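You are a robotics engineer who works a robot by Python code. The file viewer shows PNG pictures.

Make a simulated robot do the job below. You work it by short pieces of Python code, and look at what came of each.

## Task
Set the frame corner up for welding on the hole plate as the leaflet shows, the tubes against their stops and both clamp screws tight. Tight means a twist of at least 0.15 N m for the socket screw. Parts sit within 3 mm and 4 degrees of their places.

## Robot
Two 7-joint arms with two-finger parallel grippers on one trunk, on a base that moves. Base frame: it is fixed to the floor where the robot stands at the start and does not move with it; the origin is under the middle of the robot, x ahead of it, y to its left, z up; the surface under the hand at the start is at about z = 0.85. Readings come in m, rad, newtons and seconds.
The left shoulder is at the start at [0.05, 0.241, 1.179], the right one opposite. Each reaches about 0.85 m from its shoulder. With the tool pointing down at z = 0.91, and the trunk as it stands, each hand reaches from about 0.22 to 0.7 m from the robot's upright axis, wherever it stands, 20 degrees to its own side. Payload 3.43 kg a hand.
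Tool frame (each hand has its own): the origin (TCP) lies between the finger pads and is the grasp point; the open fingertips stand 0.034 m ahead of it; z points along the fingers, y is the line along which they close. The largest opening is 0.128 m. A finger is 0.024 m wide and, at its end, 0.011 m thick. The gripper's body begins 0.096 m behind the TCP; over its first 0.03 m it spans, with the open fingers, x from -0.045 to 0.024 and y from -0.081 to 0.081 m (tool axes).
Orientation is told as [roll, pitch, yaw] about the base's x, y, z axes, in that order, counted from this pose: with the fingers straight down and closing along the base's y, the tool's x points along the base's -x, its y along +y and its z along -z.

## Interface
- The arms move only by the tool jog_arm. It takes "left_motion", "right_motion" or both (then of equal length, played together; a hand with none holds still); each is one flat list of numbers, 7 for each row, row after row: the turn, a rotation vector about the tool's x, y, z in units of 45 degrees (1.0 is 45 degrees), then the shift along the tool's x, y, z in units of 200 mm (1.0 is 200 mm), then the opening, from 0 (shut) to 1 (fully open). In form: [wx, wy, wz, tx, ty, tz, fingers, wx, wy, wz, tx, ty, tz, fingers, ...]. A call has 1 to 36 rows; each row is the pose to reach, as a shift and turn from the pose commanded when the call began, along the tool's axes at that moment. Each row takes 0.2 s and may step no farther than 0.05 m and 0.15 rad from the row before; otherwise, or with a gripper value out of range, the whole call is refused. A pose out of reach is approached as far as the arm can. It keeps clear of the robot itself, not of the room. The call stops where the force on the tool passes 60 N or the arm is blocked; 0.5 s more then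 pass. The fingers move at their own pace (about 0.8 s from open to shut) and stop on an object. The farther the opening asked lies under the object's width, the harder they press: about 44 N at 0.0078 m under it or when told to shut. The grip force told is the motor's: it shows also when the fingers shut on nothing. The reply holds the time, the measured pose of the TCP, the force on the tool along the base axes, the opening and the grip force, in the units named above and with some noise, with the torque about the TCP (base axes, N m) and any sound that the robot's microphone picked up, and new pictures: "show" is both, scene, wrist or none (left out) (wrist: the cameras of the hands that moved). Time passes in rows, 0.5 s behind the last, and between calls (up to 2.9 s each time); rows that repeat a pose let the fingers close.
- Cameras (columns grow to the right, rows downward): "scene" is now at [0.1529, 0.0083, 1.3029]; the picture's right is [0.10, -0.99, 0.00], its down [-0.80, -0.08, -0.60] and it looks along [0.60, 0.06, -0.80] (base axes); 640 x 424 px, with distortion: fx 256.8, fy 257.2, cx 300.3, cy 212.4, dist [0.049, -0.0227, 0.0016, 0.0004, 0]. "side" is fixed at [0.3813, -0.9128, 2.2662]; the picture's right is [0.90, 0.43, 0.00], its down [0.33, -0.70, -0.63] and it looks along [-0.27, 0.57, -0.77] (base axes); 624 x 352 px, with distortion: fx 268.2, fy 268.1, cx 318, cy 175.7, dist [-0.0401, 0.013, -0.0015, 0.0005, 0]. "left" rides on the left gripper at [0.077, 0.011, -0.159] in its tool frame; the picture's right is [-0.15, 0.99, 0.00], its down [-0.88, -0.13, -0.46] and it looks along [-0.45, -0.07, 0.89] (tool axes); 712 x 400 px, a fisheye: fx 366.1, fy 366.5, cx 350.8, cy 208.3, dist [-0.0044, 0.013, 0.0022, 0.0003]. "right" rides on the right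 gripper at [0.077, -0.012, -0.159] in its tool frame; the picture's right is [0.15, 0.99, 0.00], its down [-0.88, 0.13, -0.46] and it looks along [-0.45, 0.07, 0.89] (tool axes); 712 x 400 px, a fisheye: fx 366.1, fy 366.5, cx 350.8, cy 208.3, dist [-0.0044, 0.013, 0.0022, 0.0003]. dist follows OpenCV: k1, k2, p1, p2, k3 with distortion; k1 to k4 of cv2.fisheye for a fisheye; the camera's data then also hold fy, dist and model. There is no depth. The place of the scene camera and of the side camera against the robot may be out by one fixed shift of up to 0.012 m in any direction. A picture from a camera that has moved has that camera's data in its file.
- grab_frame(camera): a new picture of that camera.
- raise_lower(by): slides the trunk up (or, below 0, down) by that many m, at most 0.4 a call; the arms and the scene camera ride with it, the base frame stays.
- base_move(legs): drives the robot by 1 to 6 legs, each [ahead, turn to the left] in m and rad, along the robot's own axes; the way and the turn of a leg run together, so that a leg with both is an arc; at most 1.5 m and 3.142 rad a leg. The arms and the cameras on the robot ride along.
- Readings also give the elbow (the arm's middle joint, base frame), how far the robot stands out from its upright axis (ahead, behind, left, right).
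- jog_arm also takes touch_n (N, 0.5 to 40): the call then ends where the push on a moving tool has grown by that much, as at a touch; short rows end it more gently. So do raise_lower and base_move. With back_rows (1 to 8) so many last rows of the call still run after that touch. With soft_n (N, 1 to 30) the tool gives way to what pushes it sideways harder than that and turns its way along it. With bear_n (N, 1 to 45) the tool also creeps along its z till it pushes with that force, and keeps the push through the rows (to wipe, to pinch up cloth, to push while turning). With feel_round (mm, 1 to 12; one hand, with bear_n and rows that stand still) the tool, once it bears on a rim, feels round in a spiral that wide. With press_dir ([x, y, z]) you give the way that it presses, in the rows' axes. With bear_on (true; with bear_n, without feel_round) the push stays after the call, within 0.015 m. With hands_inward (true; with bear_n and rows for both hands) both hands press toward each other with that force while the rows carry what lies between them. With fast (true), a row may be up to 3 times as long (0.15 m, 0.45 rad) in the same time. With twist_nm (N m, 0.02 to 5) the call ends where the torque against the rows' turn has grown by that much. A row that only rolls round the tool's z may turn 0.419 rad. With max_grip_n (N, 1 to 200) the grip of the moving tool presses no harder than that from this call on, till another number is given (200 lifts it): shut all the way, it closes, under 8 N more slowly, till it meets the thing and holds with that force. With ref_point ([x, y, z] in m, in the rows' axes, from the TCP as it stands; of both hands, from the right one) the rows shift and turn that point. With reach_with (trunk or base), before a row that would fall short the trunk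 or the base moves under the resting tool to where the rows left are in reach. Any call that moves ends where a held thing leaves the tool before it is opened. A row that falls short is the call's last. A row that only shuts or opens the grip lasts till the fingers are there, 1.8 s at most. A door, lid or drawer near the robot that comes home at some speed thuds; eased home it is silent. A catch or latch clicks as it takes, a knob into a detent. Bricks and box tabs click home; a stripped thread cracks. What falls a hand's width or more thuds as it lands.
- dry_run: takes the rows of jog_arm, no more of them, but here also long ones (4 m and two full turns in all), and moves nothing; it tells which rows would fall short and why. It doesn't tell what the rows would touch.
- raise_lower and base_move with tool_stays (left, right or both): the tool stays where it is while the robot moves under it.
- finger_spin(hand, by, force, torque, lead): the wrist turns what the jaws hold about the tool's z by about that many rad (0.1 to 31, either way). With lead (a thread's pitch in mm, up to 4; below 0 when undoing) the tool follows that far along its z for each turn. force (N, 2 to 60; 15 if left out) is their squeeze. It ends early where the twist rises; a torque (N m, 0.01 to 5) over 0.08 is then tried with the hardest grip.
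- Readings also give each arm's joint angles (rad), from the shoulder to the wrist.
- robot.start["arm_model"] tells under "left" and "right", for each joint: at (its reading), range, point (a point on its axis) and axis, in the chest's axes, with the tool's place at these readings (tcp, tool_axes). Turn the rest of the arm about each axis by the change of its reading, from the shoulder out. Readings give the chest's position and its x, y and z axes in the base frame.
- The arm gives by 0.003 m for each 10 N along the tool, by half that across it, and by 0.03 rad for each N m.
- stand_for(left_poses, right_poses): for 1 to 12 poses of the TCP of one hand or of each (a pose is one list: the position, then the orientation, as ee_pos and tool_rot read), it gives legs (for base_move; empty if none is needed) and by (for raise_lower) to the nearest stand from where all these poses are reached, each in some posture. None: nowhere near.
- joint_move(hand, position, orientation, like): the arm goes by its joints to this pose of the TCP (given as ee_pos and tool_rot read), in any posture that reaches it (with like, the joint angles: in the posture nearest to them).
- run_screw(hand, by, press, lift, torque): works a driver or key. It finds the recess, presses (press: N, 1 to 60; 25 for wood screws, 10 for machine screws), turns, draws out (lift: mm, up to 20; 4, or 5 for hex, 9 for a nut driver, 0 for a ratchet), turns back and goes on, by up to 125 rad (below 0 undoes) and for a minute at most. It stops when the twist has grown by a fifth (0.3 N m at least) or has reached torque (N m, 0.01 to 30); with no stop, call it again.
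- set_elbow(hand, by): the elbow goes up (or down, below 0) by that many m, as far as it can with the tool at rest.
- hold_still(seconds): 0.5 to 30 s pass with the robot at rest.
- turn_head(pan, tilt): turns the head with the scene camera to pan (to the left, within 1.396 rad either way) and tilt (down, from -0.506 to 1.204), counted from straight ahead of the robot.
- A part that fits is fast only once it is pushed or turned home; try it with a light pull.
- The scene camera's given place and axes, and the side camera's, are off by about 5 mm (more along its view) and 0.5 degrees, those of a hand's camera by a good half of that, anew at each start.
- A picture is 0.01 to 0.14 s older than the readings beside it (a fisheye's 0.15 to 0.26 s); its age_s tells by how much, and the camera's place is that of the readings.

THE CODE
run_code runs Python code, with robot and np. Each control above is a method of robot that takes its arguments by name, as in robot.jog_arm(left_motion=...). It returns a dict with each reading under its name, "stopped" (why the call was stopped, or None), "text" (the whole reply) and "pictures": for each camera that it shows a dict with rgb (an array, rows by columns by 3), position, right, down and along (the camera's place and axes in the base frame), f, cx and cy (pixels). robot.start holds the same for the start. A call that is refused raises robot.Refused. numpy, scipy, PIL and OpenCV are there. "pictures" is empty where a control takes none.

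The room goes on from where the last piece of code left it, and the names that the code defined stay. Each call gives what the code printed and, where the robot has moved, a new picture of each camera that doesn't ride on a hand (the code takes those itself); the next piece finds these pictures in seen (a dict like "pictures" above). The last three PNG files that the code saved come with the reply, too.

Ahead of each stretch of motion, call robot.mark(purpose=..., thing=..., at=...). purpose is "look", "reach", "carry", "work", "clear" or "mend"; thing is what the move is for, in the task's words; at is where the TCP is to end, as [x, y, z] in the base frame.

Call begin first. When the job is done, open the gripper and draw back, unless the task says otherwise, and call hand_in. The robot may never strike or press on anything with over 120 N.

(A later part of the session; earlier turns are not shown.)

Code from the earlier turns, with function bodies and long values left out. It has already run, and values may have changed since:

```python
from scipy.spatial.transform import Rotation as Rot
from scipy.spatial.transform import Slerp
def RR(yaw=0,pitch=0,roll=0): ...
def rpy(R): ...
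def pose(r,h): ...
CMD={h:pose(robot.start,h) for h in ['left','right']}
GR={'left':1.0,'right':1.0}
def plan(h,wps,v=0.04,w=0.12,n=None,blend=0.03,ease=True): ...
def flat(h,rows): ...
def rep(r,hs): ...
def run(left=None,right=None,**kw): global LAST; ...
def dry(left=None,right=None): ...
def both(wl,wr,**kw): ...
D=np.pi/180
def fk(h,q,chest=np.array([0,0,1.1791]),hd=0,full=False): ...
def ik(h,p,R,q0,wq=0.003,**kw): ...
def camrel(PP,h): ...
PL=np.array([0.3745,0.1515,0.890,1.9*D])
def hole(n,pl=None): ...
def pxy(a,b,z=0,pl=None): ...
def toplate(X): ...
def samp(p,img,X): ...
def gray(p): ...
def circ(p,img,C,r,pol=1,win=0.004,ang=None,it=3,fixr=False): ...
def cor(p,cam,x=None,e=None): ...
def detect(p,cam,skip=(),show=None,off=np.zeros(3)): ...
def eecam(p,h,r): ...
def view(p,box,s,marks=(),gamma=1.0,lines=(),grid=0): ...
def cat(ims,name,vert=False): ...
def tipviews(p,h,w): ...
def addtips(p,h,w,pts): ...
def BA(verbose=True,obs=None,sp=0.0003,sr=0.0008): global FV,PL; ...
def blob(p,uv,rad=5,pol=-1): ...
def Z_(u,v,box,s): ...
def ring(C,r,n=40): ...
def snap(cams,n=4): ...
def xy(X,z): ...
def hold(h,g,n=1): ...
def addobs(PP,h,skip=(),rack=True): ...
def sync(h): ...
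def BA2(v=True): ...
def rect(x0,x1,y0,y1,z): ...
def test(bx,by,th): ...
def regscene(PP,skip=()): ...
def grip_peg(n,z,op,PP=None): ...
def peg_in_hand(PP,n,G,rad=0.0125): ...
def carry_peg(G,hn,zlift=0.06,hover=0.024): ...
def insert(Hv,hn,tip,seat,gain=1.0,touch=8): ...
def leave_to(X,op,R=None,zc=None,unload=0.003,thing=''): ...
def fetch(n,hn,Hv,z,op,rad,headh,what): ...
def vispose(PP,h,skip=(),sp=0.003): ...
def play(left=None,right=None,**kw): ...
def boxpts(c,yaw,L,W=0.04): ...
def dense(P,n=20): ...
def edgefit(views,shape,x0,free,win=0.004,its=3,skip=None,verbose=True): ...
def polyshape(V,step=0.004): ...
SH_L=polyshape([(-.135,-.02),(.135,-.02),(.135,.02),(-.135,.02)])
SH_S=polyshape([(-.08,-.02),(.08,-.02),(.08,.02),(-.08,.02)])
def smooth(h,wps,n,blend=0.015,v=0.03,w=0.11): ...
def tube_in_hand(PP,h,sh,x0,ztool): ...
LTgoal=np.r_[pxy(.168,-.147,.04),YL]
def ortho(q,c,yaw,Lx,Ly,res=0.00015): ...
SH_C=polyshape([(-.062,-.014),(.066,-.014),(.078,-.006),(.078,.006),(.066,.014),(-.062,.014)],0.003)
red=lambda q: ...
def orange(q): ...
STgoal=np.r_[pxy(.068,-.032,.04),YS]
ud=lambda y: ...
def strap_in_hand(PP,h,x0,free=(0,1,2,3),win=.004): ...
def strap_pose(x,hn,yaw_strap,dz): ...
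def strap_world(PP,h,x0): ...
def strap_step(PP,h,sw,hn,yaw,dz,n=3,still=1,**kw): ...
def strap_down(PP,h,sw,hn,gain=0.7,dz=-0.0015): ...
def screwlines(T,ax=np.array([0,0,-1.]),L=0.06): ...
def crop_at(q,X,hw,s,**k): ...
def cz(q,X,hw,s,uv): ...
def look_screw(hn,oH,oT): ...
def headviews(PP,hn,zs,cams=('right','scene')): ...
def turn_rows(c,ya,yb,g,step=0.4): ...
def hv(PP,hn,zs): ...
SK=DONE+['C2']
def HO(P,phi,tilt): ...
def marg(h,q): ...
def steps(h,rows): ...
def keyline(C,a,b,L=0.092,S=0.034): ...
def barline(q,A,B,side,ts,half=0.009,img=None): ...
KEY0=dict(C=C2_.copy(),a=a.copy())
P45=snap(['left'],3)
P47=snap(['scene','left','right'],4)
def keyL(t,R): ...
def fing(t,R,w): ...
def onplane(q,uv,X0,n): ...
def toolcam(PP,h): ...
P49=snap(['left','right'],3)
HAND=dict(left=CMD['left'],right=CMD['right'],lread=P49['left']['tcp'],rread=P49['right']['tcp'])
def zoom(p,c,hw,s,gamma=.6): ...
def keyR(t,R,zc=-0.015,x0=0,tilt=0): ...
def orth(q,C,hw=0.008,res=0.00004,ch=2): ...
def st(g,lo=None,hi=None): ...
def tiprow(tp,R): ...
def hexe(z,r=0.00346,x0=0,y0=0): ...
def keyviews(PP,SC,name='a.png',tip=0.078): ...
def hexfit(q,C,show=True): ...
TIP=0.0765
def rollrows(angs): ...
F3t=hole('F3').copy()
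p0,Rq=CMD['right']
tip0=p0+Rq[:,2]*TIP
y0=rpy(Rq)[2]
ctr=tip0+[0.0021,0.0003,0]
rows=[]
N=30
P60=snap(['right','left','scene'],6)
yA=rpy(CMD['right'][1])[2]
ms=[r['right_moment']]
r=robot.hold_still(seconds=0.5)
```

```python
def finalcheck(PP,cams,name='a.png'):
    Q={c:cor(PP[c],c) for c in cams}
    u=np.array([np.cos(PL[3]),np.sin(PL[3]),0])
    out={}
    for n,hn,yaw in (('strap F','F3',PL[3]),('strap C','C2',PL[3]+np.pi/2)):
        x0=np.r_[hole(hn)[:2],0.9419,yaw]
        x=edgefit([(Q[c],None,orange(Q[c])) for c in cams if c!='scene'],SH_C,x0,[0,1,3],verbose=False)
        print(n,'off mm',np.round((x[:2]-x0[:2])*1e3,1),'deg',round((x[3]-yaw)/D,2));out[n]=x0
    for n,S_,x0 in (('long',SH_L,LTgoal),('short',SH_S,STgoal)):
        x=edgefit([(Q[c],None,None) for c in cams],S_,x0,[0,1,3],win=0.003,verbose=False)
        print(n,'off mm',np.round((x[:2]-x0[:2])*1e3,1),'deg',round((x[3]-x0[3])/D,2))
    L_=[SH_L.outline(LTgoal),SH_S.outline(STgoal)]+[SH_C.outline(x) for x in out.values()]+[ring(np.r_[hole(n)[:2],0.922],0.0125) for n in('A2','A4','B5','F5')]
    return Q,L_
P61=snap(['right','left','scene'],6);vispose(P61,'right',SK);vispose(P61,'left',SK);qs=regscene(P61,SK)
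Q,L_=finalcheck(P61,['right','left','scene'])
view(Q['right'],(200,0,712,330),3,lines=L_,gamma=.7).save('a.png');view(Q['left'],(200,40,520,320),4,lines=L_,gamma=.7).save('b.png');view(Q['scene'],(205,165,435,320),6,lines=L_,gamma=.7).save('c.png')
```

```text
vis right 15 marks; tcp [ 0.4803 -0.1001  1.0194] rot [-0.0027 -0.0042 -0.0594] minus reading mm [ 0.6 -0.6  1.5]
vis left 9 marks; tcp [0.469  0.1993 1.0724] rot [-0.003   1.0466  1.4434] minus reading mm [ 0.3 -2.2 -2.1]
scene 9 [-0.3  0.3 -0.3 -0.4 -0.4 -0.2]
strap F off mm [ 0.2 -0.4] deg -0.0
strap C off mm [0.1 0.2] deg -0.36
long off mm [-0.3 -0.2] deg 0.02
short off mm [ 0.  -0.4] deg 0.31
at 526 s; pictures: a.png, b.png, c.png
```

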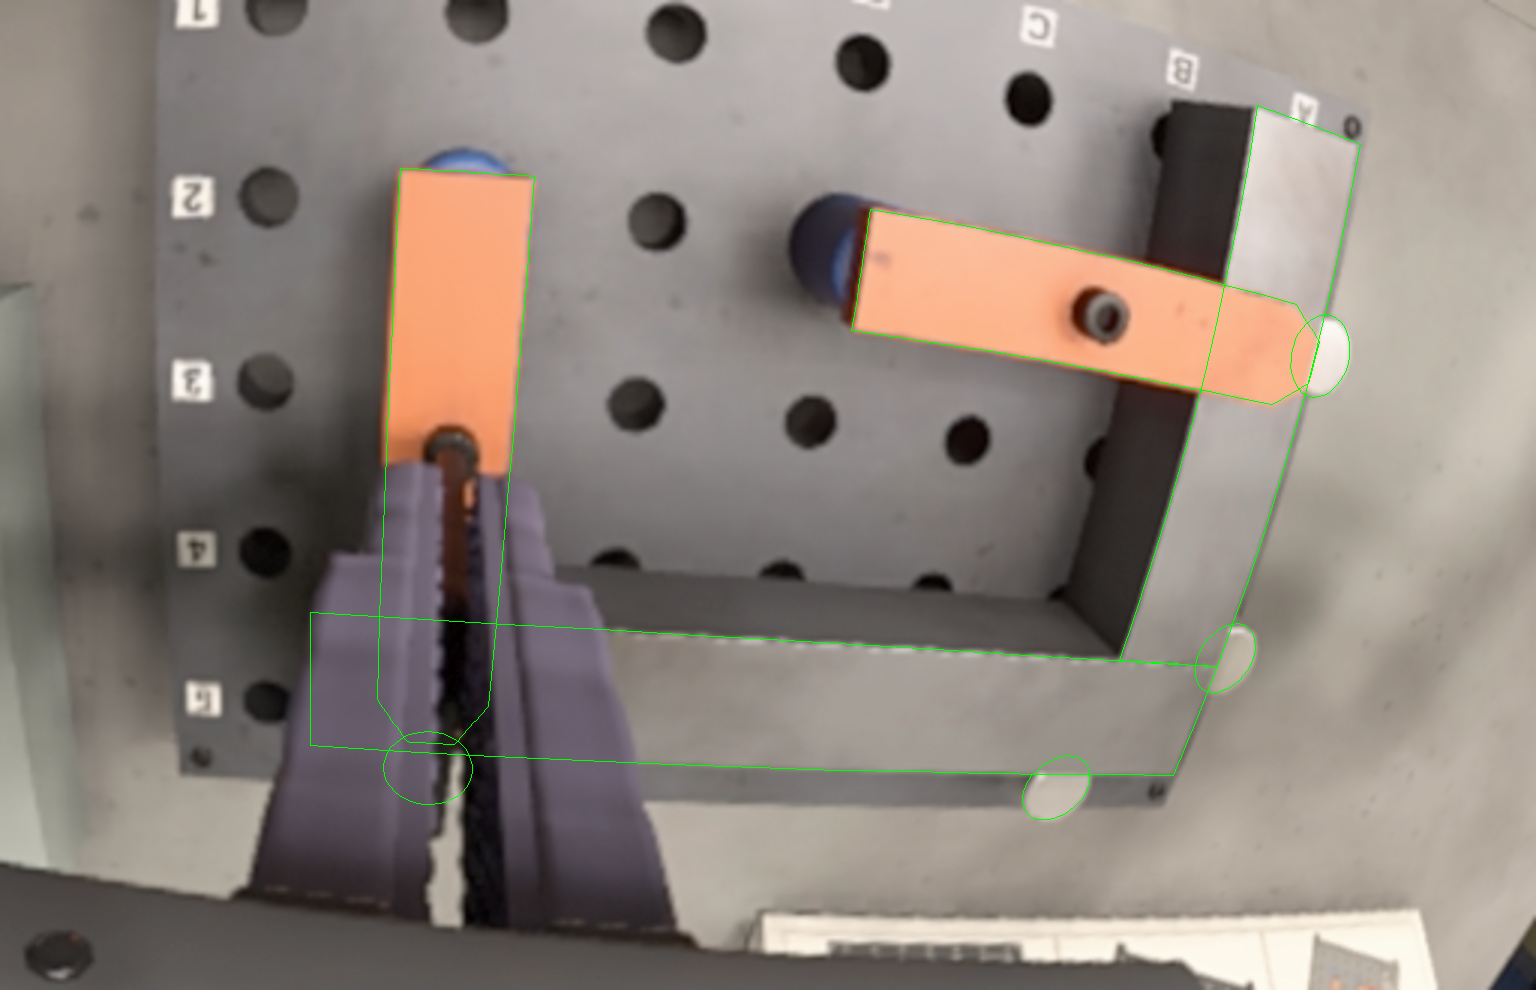

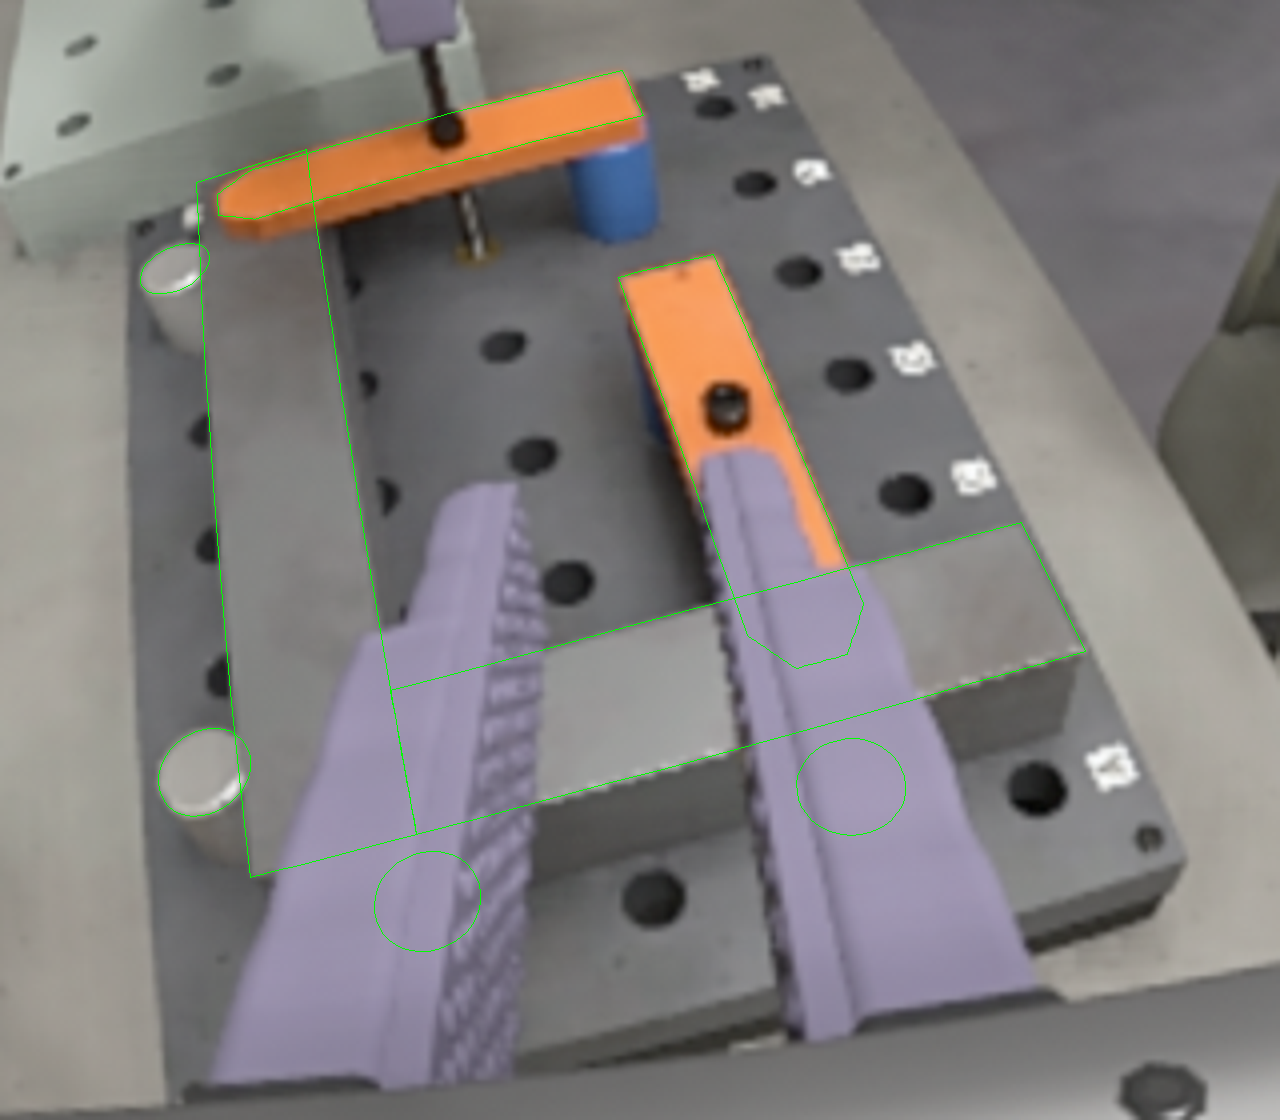

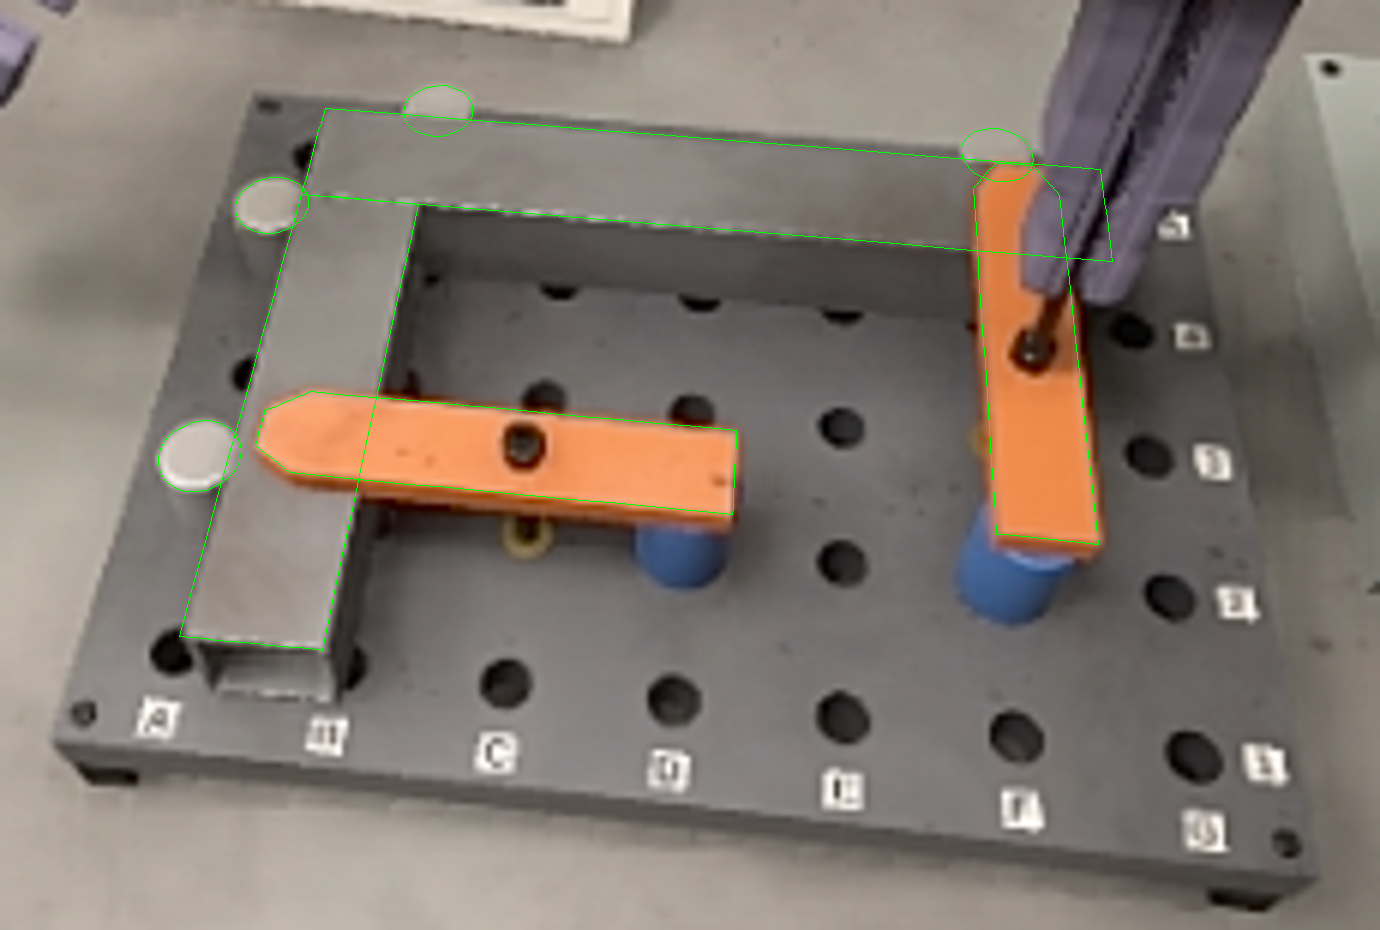

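```python
p0,Rq=CMD['right'];Rb=Rq@Rot.from_rotvec([0,0,-0.11]).as_matrix()
rows=[(p0,Rq@Rot.from_rotvec([0,0,-0.06]).as_matrix(),0),(p0,Rb,0),(p0+[0,0,.002],Rb,0),(p0+[0,0,.006],Rb,0),(p0+[0,0,.013],Rb,0)]
prH,RrH=HAND['rread'];plH,RlH=HAND['lread']
save=CMD['right'];CMD['right']=(rows[-1][0],Rb)
rows+=smooth('right',[(p0+[-0.002,0.012,0.035],Rb,0),(prH,RrH,0)],12,blend=0.015)
CMD['right']=save;rows+=rows[-1:]*2
sync('left');pl0,Rl0=CMD['left']
rl=[(pl0,Rl0,GR['left'])]*9+smooth('left',[(plH-0.012*RlH[:,2],RlH,0.024)],8);rl+=rl[-1:]*(len(rows)-len(rl))
steps('right',rows);steps('left',rl);print(np.round([(a_[0]+a_[1][:,2]*TIP)[1:] for a_ in rows],3).tolist());dry(left=rl,right=rows)
robot.mark(purpose='carry',thing='hex key',at=[float(x) for x in prH])
r=run(left=rl,right=rows)
P62=snap(['right','left'],4);cl=toolcam(P62,'left');cr=toolcam(P62,'right')
tl,Rl=P62['left']['tcp'];tr,Rr_=P62['right']['tcp']
print('by readings: corner in left frame',Rl.T@(tr+Rr_@[0,0,-0.015]-tl)*1e3,'dir',Rl.T@Rr_[:,2])
cat([view(cl,(270,0,410,190),5,gamma=.7),view(cr,(290,70,430,260),5,gamma=.7)],'a.png')
```

```text
right max step 0.022756628574686452 0.07476872817135041
left max step 0.011424552510416018 0.0007424619810344798
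[[-0.1, 0.941], [-0.1, 0.941], [-0.1, 0.943], [-0.1, 0.947], [-0.1, 0.954], [-0.099, 0.957], [-0.094, 0.964], [-0.081, 0.975], [-0.055, 0.98], [-0.028, 0.983], [-0.0, 0.986], [0.027, 0.99], [0.054, 0.995], [0.082, 0.999], [0.103, 1.003], [0.113, 1.005], [0.116, 1.006], [0.116, 1.006], [0.116, 1.006]]
dry: every row is in reach
t 530.3 stopped None
  left pos [0.4646, 0.1451, 1.0381] rot [-0.002, 1.046, 1.444] F [-0.1, 0.0, -0.3] M [-0.01, 0.03, -0.04] w 0.0234 gf 0.1 
    q [1.356, 1.093, -1.447, 1.766, 2.464, -1.11, 1.799] cmd [0.4631 0.1461 1.0404]
  right pos [0.4561, 0.0793, 1.0723] rot [0.527, 0.008, -0.127] F [0.8, 0.8, 0.0] M [0.0, 0.0, 0.01] w 0.0054 gf 44.1 
    q [1.496, 0.354, -1.255, 1.845, 1.548, -1.346, 1.646] cmd [0.4546 0.0784 1.0719]
  | left joints allow a turn about the tool's z of: [5.061, -1.396]
  | right joints allow a turn about the tool's z of: [1.571, -4.538]
by readings: corner in left frame [77.8393  0.0894 40.3158] dir [-1.      0.0068 -0.0022]
at 530 s; pictures: scene, side, a.png
```

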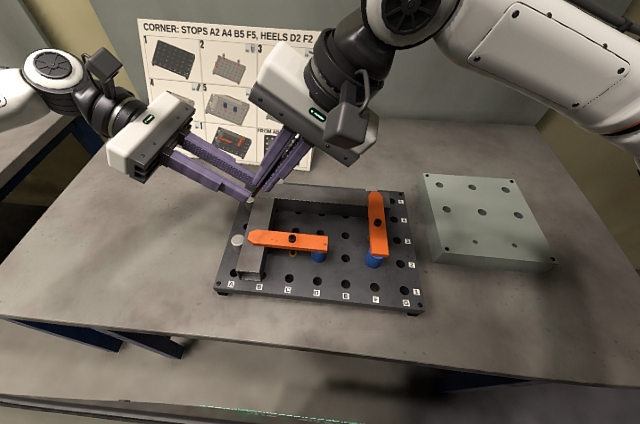

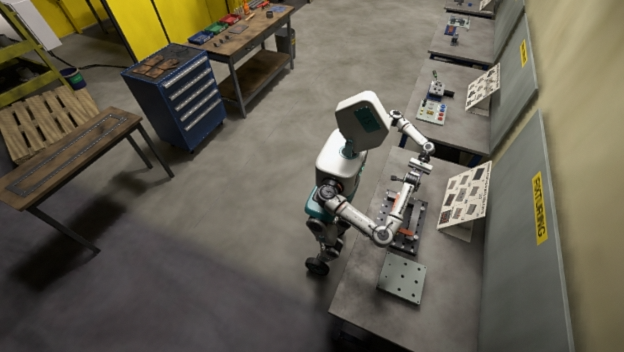

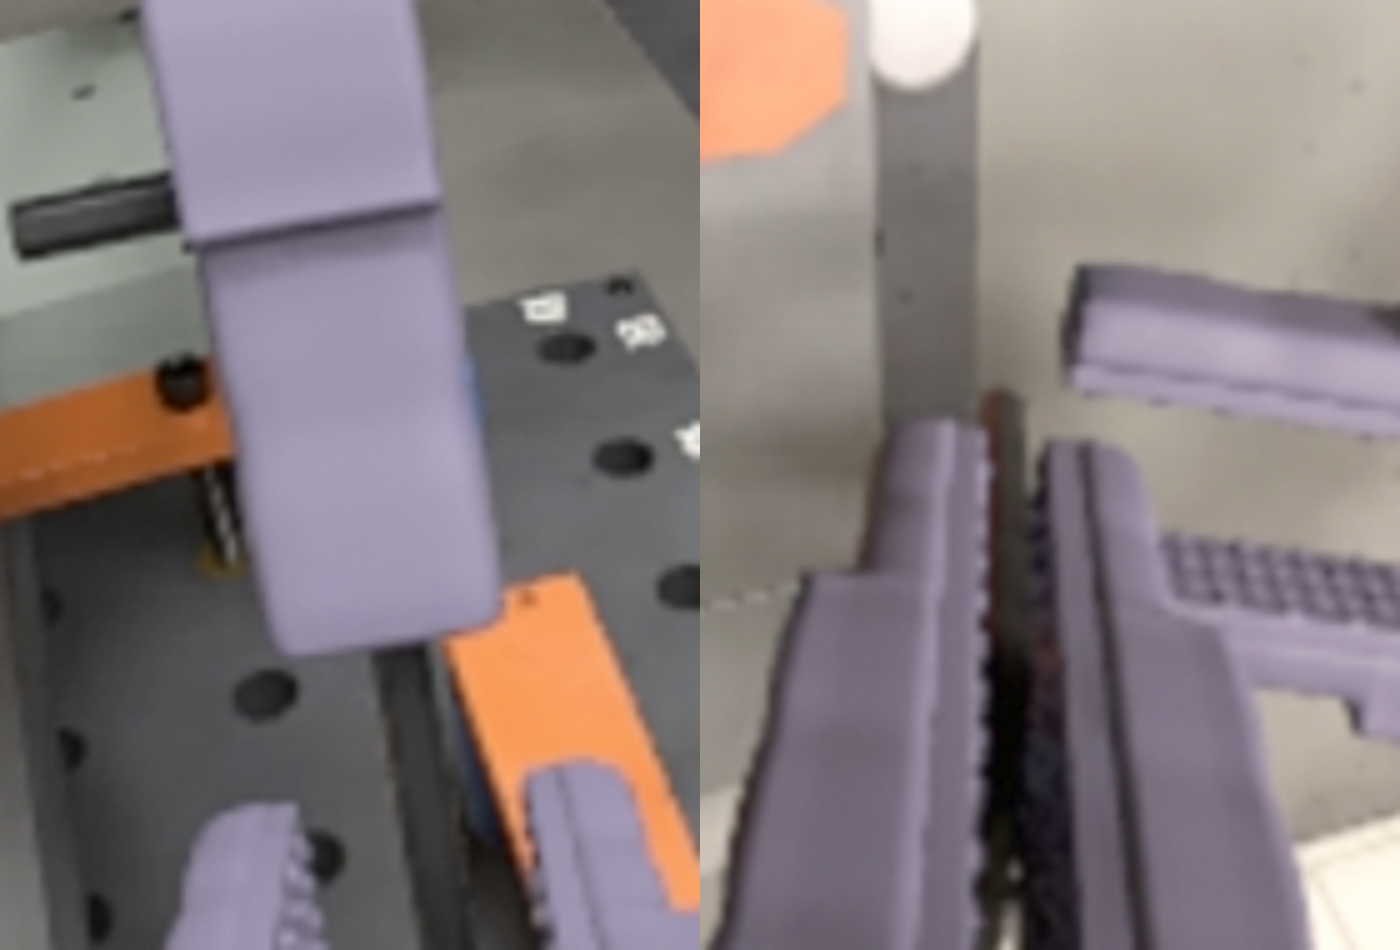

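```python
X,w=barline(cl,np.array([0.022,0,0.0405]),np.array([0.005,0,0.0405]),np.array([0,1.,0]),np.linspace(0,1,4),half=0.0065);print(X*1e3,w*1e3)
p0,Rq=CMD['left'];tg=p0+Rq@[0.0008,0,0.0103]
robot.mark(purpose='reach',thing='hex key',at=[float(x) for x in tg])
rows=[(p0+(tg-p0)*f,Rq,g/.128) for f,g in [(.3,.022),(.7,.019),(.93,.016),(1,.016),(1,.016),(1,.016)]]
r=run(left=rows)
P63=snap(['right','left'],4);cl=toolcam(P63,'left');cr=toolcam(P63,'right')
tl,Rl=P63['left']['tcp'];tr,Rr_=P63['right']['tcp']
print('by readings: corner in left frame',Rl.T@(tr+Rr_@[0,0,-0.015]-tl)*1e3,'dir',Rl.T@Rr_[:,2])
X,w=barline(cl,np.array([0.022,0,0.030]),np.array([0.005,0,0.030]),np.array([0,1.,0]),np.linspace(0,1,4),half=0.0055);print(X*1e3,w*1e3)
cat([view(cl,(300,90,410,220),5,gamma=.7),view(cr,(310,100,420,230),5,gamma=.7),view(toolcam(P49,'right'),(310,100,420,230),5,gamma=.7)],'a.png')
```

```text
[[22.      1.2418 40.5   ]
 [16.3333  1.3625 40.5   ]
 [10.6667  1.7658 40.5   ]
 [ 5.      1.916  40.5   ]] [6.2979 6.3602 7.4926 8.0771]
t 531.8 stopped None
  left pos [0.4628, 0.1375, 1.0339] rot [-0.003, 1.044, 1.443] F [0.1, -0.3, 0.1] M [0.0, 0.02, 0.02] w 0.0158 gf 0.1 
    q [1.347, 1.079, -1.45, 1.778, 2.45, -1.082, 1.808] cmd [0.4619 0.1369 1.0359]
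  | left joints allow a turn about the tool's z of: [5.061, -1.396]
by readings: corner in left frame [77.8749 -0.8861 31.4728] dir [-1.      0.0047  0.0038]
[[22.      0.4192 30.    ]
 [16.3333  0.5689 30.    ]
 [10.6667  1.2631 30.    ]
 [ 5.     -1.7885 30.    ]] [6.2194 6.3397 8.1588 1.7143]
at 532 s; pictures: scene, side, a.png
```

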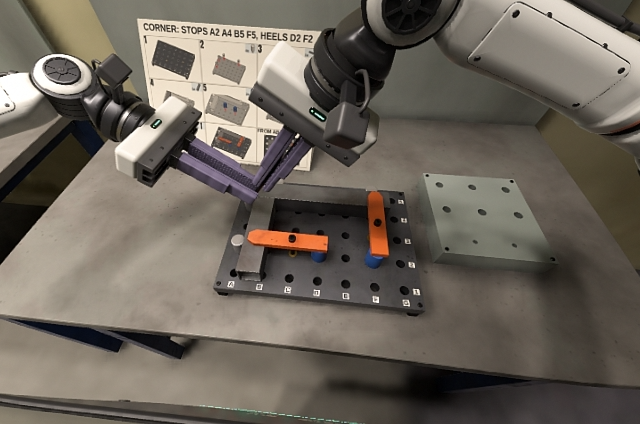

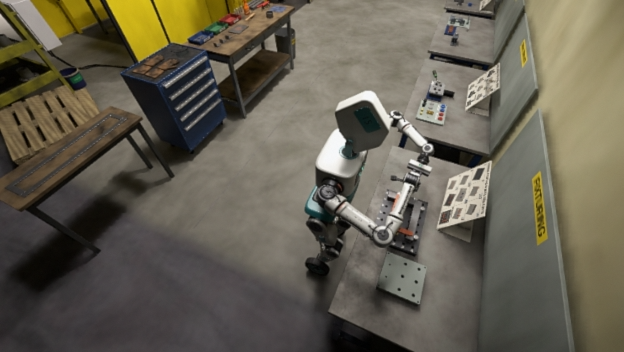

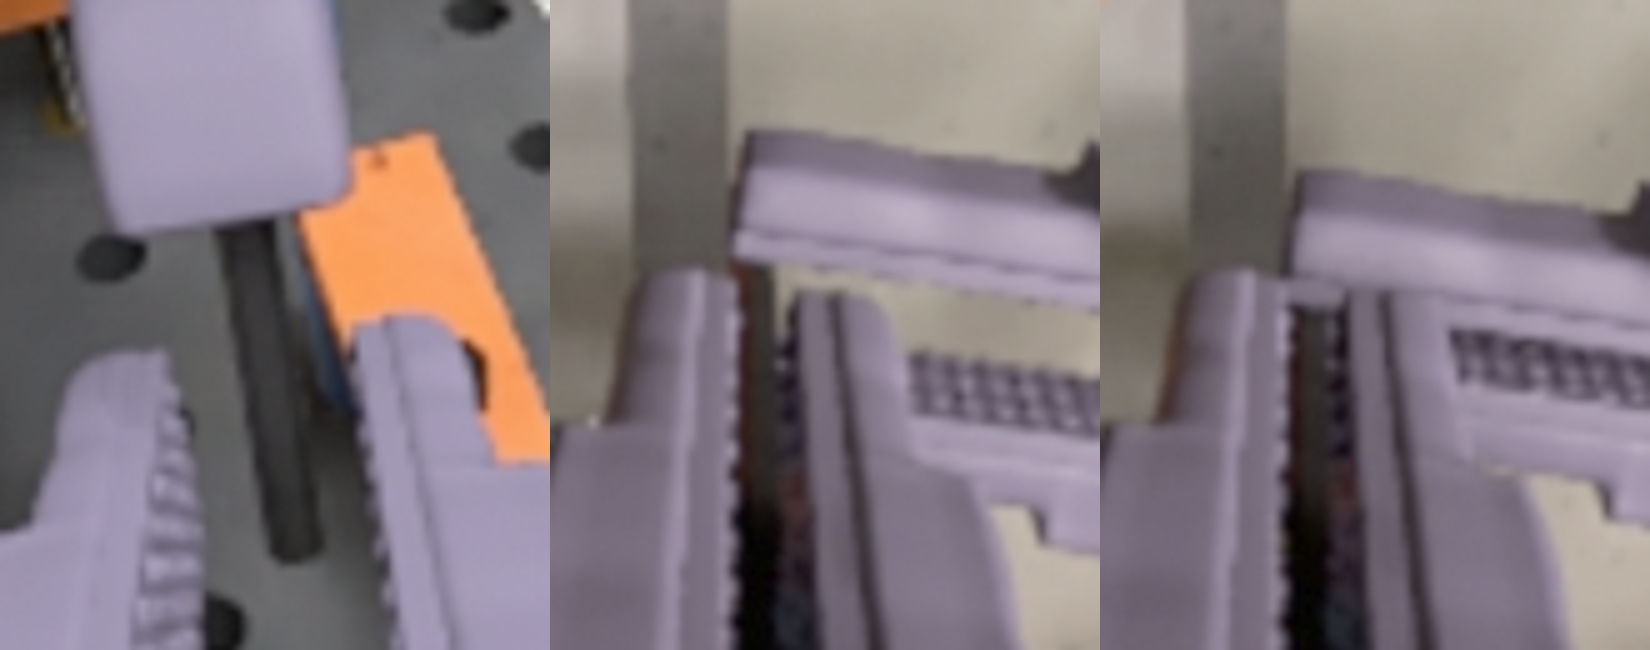

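```python
r=run(left=hold('left',0,5),max_grip_n=30)
print(r['right_force'],r['right_moment'],r['right_width'])
```

```text
t 533.4 stopped None
  left pos [0.4627, 0.1375, 1.034] rot [-0.001, 1.044, 1.45] F [-1.6, -0.5, 0.1] M [0.01, -0.01, -0.04] w 0.0055 gf 27.1 
    q [1.347, 1.08, -1.45, 1.782, 2.45, -1.079, 1.813] cmd [0.4619 0.1369 1.0359]
  | left joints allow a turn about the tool's z of: [5.061, -1.396]
[1.5, 0.8, 0.0] [-0.04, -0.05, -0.02] 0.0054
at 533 s; pictures: scene, side
```

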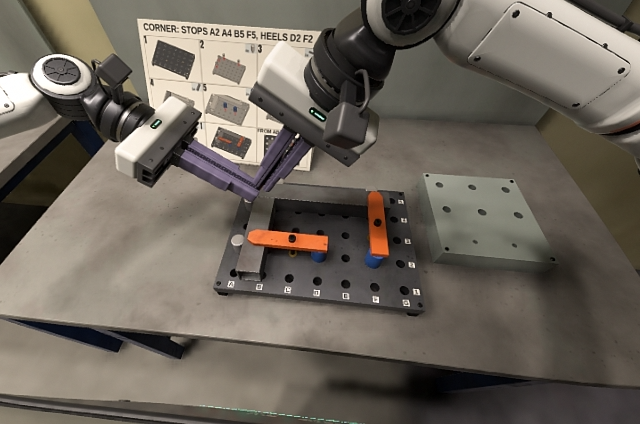

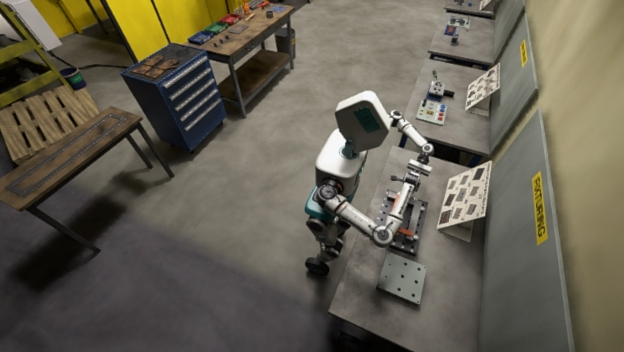

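```python
p0,Rq=CMD['right'];rest=np.array([0.42,-0.25,1.08]);Rrest=RR(5*D)
rows=[(p0,Rq,0.03/.128)]*3;GR['right']=0.03/.128
rows+=smooth('right',[(p0-0.08*Rq[:,2],Rq,0.03),(rest,Rrest,0.08)],17,blend=0.018)
for a_ in rows[3:11]: print(np.round(Rq.T@(a_[0]-p0)*1e3,1),np.round(Rot.from_matrix(Rq.T@a_[1]).magnitude()/D,1))
steps('right',rows);dry(right=rows)
robot.mark(purpose='clear',thing='hex key',at=[float(x) for x in rest])
r=run(right=rows)
P64=snap(['left'],4)
cat([view(P47['left'],(250,10,420,230),4,gamma=.7),view(P64['left'],(250,10,420,230),4,gamma=.7)],'a.png')
```

```text
[ 0.  -0.  -1.9] 0.0
[ 0.  -0.  -9.4] 0.0
[  0.   -0.  -25.4] 0.0
[  0.   -0.  -49.9] 0.0
[ -0.1  -4.3 -76.9] 0.5
[ -0.6 -29.6 -89.6] 3.4
[ -1.2 -59.1 -99.3] 6.8
[  -1.9  -88.6 -108.9] 10.1
right max step 0.03107311539649413 0.05899356528130436
dry: every row is in reach
t 538.7 stopped None
  right pos [0.4183, -0.2519, 1.0803] rot [0.003, -0.002, 0.084] F [0.5, 0.1, 0.0] M [-0.01, -0.02, -0.04] w 0.0829 gf 0.0 
    q [1.517, 1.059, -1.126, 2.136, 1.77, -1.918, 1.059] cmd [ 0.42 -0.25  1.08]
  | right joints allow a turn about the tool's z of: [1.92, -4.014]
at 539 s; pictures: scene, side, a.png
```

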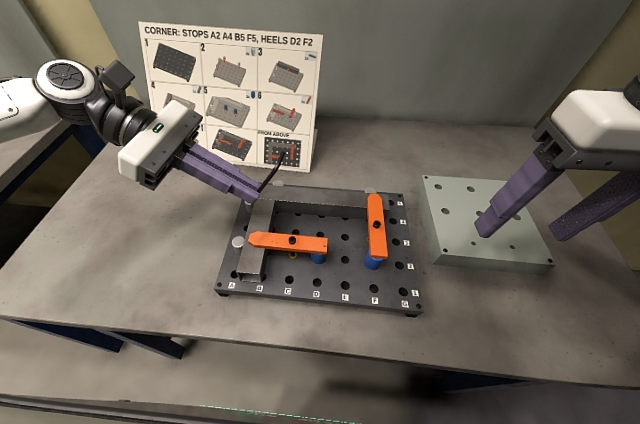

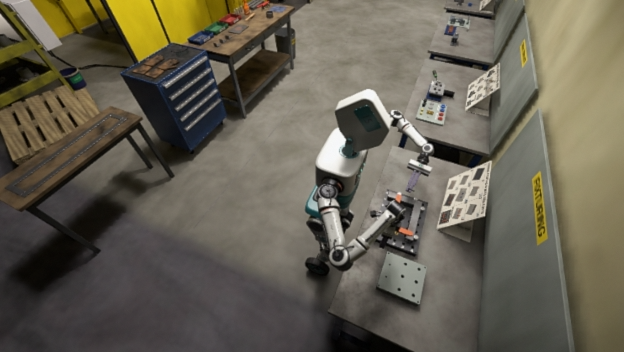

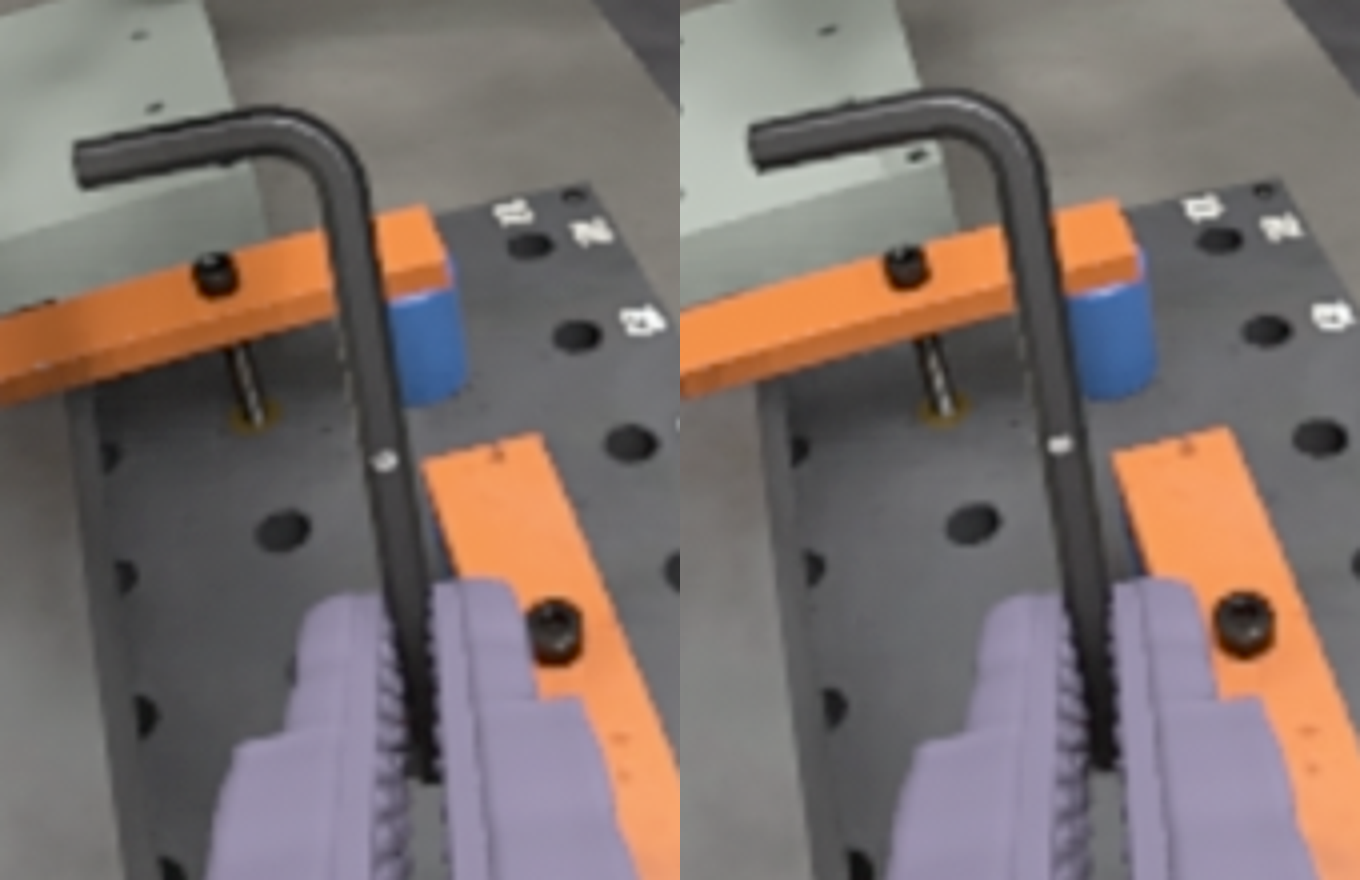

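```python
pk,Rk=KEY0['pick'];Rk=RR(44.0*D);pk=pk+0.002*KEY0['a']
p0,Rq=CMD['left'];Rm=Slerp([0,1],Rot.from_matrix([Rq,Rk]))
wl=[(np.array([0.45,0.25,1.035]),Rm(0.15).as_matrix(),0.0),(np.array([0.39,0.52,0.975]),Rm(0.9).as_matrix(),0.0),(pk+[0,0,0.04],Rk,0.0),(pk+[0,0,0.009],Rk,0.0)]
rl=smooth('left',wl,22,blend=0.035);rl+=rl[-1:]
steps('left',rl);dry(left=rl)
print(np.round([(a_[0]+a_[1]@[0.078,0,0.034])[2] for a_ in rl],3))
robot.mark(purpose='carry',thing='hex key',at=[float(x) for x in pk])
r=run(left=rl)
if not r['stopped']:
    p0,Rq=CMD['left']
    r=run(left=[(p0-[0,0,d*1e-3],Rq,0.0) for d in (2,4,5,6,7,8,9,10,11,12,13,14)],touch_n=2.5)
P65=snap(['left'],4)
cat([view(P45['left'],(250,10,420,230),4,gamma=.7),view(P65['left'],(250,10,420,230),4,gamma=.7)],'a.png')
```

```text
left max step 0.03187425528174085 0.10370822031840948
dry: every row is in reach
[1.086 1.085 1.084 1.083 1.08  1.077 1.07  1.058 1.045 1.03  1.017 1.003 0.988 0.975 0.96  0.942 0.917 0.894 0.877 0.866 0.862 0.859 0.859]
t 543.6 stopped None
  left pos [0.3797, 0.5541, 0.8912] rot [0.003, 0.005, 0.775] F [0.4, 0.4, 0.4] M [0.01, 0.01, -0.01] w 0.0055 gf 27.2 
    q [1.199, 1.595, -1.456, 1.676, 1.555, -1.318, 0.819] cmd [0.3794 0.555  0.8932]
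  | left joints allow a turn about the tool's z of: [3.84, -2.094]
t 546.0 stopped stopped in row 10 (left hand): the force on the tool changed by as much as was asked; the commanded pose now lies on the row's line, as far along as the tool got
  left pos [0.3806, 0.5538, 0.884] rot [0.003, 0.005, 0.775] F [0.3, 0.6, -0.4] M [0.0, -0.03, -0.02] w 0.0055 gf 27.3 
    q [1.185, 1.587, -1.463, 1.669, 1.552, -1.297, 0.82] cmd [0.3806 0.5538 0.884 ]
  | left joints allow a turn about the tool's z of: [3.84, -2.094]
  | stopped in row 10 (left hand): the force on the tool changed by as much as was asked; the commanded pose now lies on the row's line, as far along as the tool got
at 546 s; pictures: scene, side, a.png
```

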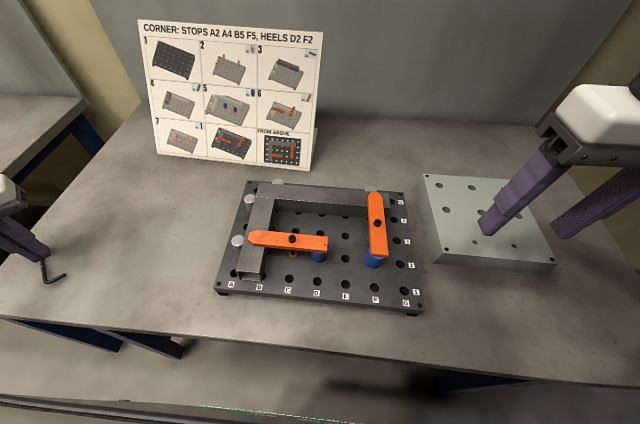

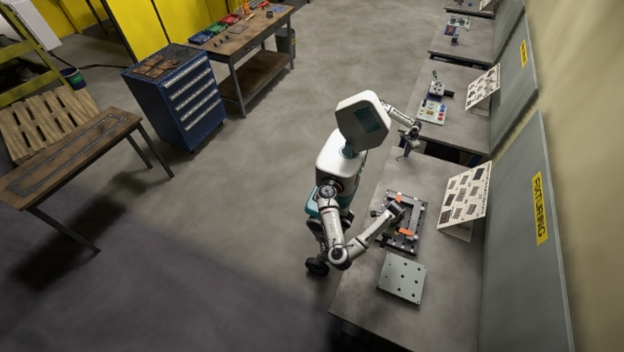

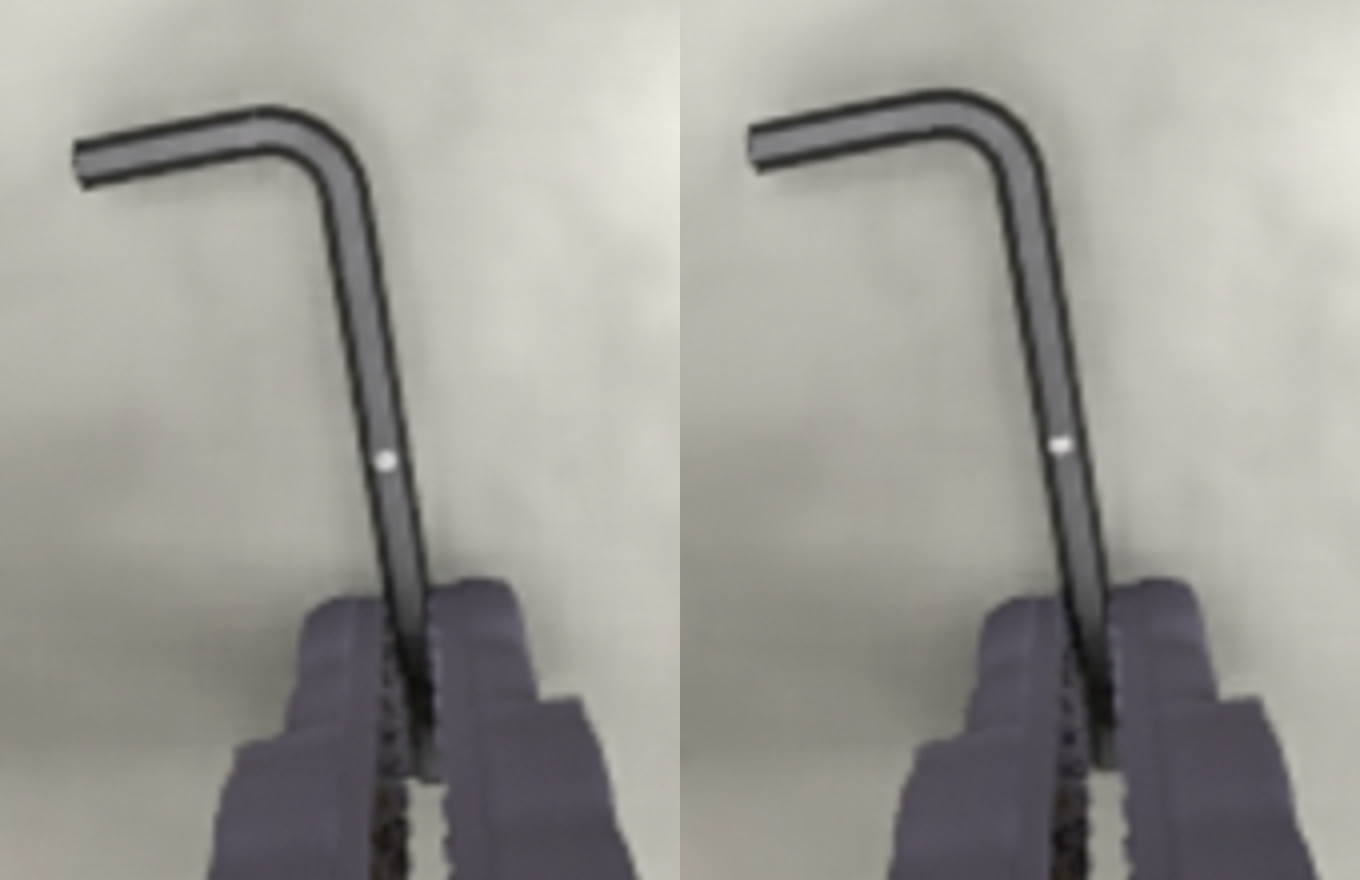

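```python
p0,Rq=CMD['left'];restL=np.array([0.39,0.47,1.03])
rows=[(p0+[0,0,0.0004],Rq,0.022/.128)]*3;GR['left']=0.022/.128
rows+=smooth('left',[(p0+[0,0,0.04],Rq,0.04),(restL,RR(30*D),0.08)],10,blend=0.015);rows+=rows[-1:]*2
steps('left',rows)
robot.mark(purpose='clear',thing='hex key',at=[float(x) for x in restL])
r=run(left=rows)
P66=snap(['right','left','scene'],6);vispose(P66,'right',SK);qs=regscene(P66,SK)
Q,L_=finalcheck(P66,['right','scene'])
kk=keyline(KEY0['C'],KEY0['a'],np.array([KEY0['a'][1],-KEY0['a'][0],0]))
view(Q['scene'],(0,0,640,424),2.3,lines=kk,gamma=.8).save('a.png')
cat([view(Q['scene'],(205,165,435,320),4,lines=L_,gamma=.7),view(Q['scene'],(135,15,330,180),4)],'b.png')
view(Q['right'],(356,0,712,330),3,lines=L_,gamma=.7).save('c.png')
```

```text
left max step 0.02456305038753015 0.04560082947498786
t 549.4 stopped None
  left pos [0.3875, 0.4695, 1.0285] rot [-0.002, -0.01, 0.516] F [-0.7, 0.9, 0.3] M [-0.01, -0.01, -0.02] w 0.0795 gf 0.0 
    q [1.367, 1.555, -1.175, 1.923, 1.63, -1.745, 0.853] cmd [0.39 0.47 1.03]
  | left joints allow a turn about the tool's z of: [3.84, -2.094]
vis right 17 marks; tcp [ 0.4188 -0.2521  1.0814] rot [ 0.0031 -0.0023  0.0834] minus reading mm [ 0.4 -0.2  1.1]
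scene 10 [-0.1  0.3 -0.3 -0.1 -0.2 -1. ]
strap F off mm [-0.7 -0.8] deg 0.06
strap C off mm [ 0.  -0.3] deg -0.34
long off mm [-0.4 -0.4] deg -0.22
short off mm [ 0.1 -0.6] deg 0.4
at 549 s; pictures: scene, side, a.png, b.png, c.png
```

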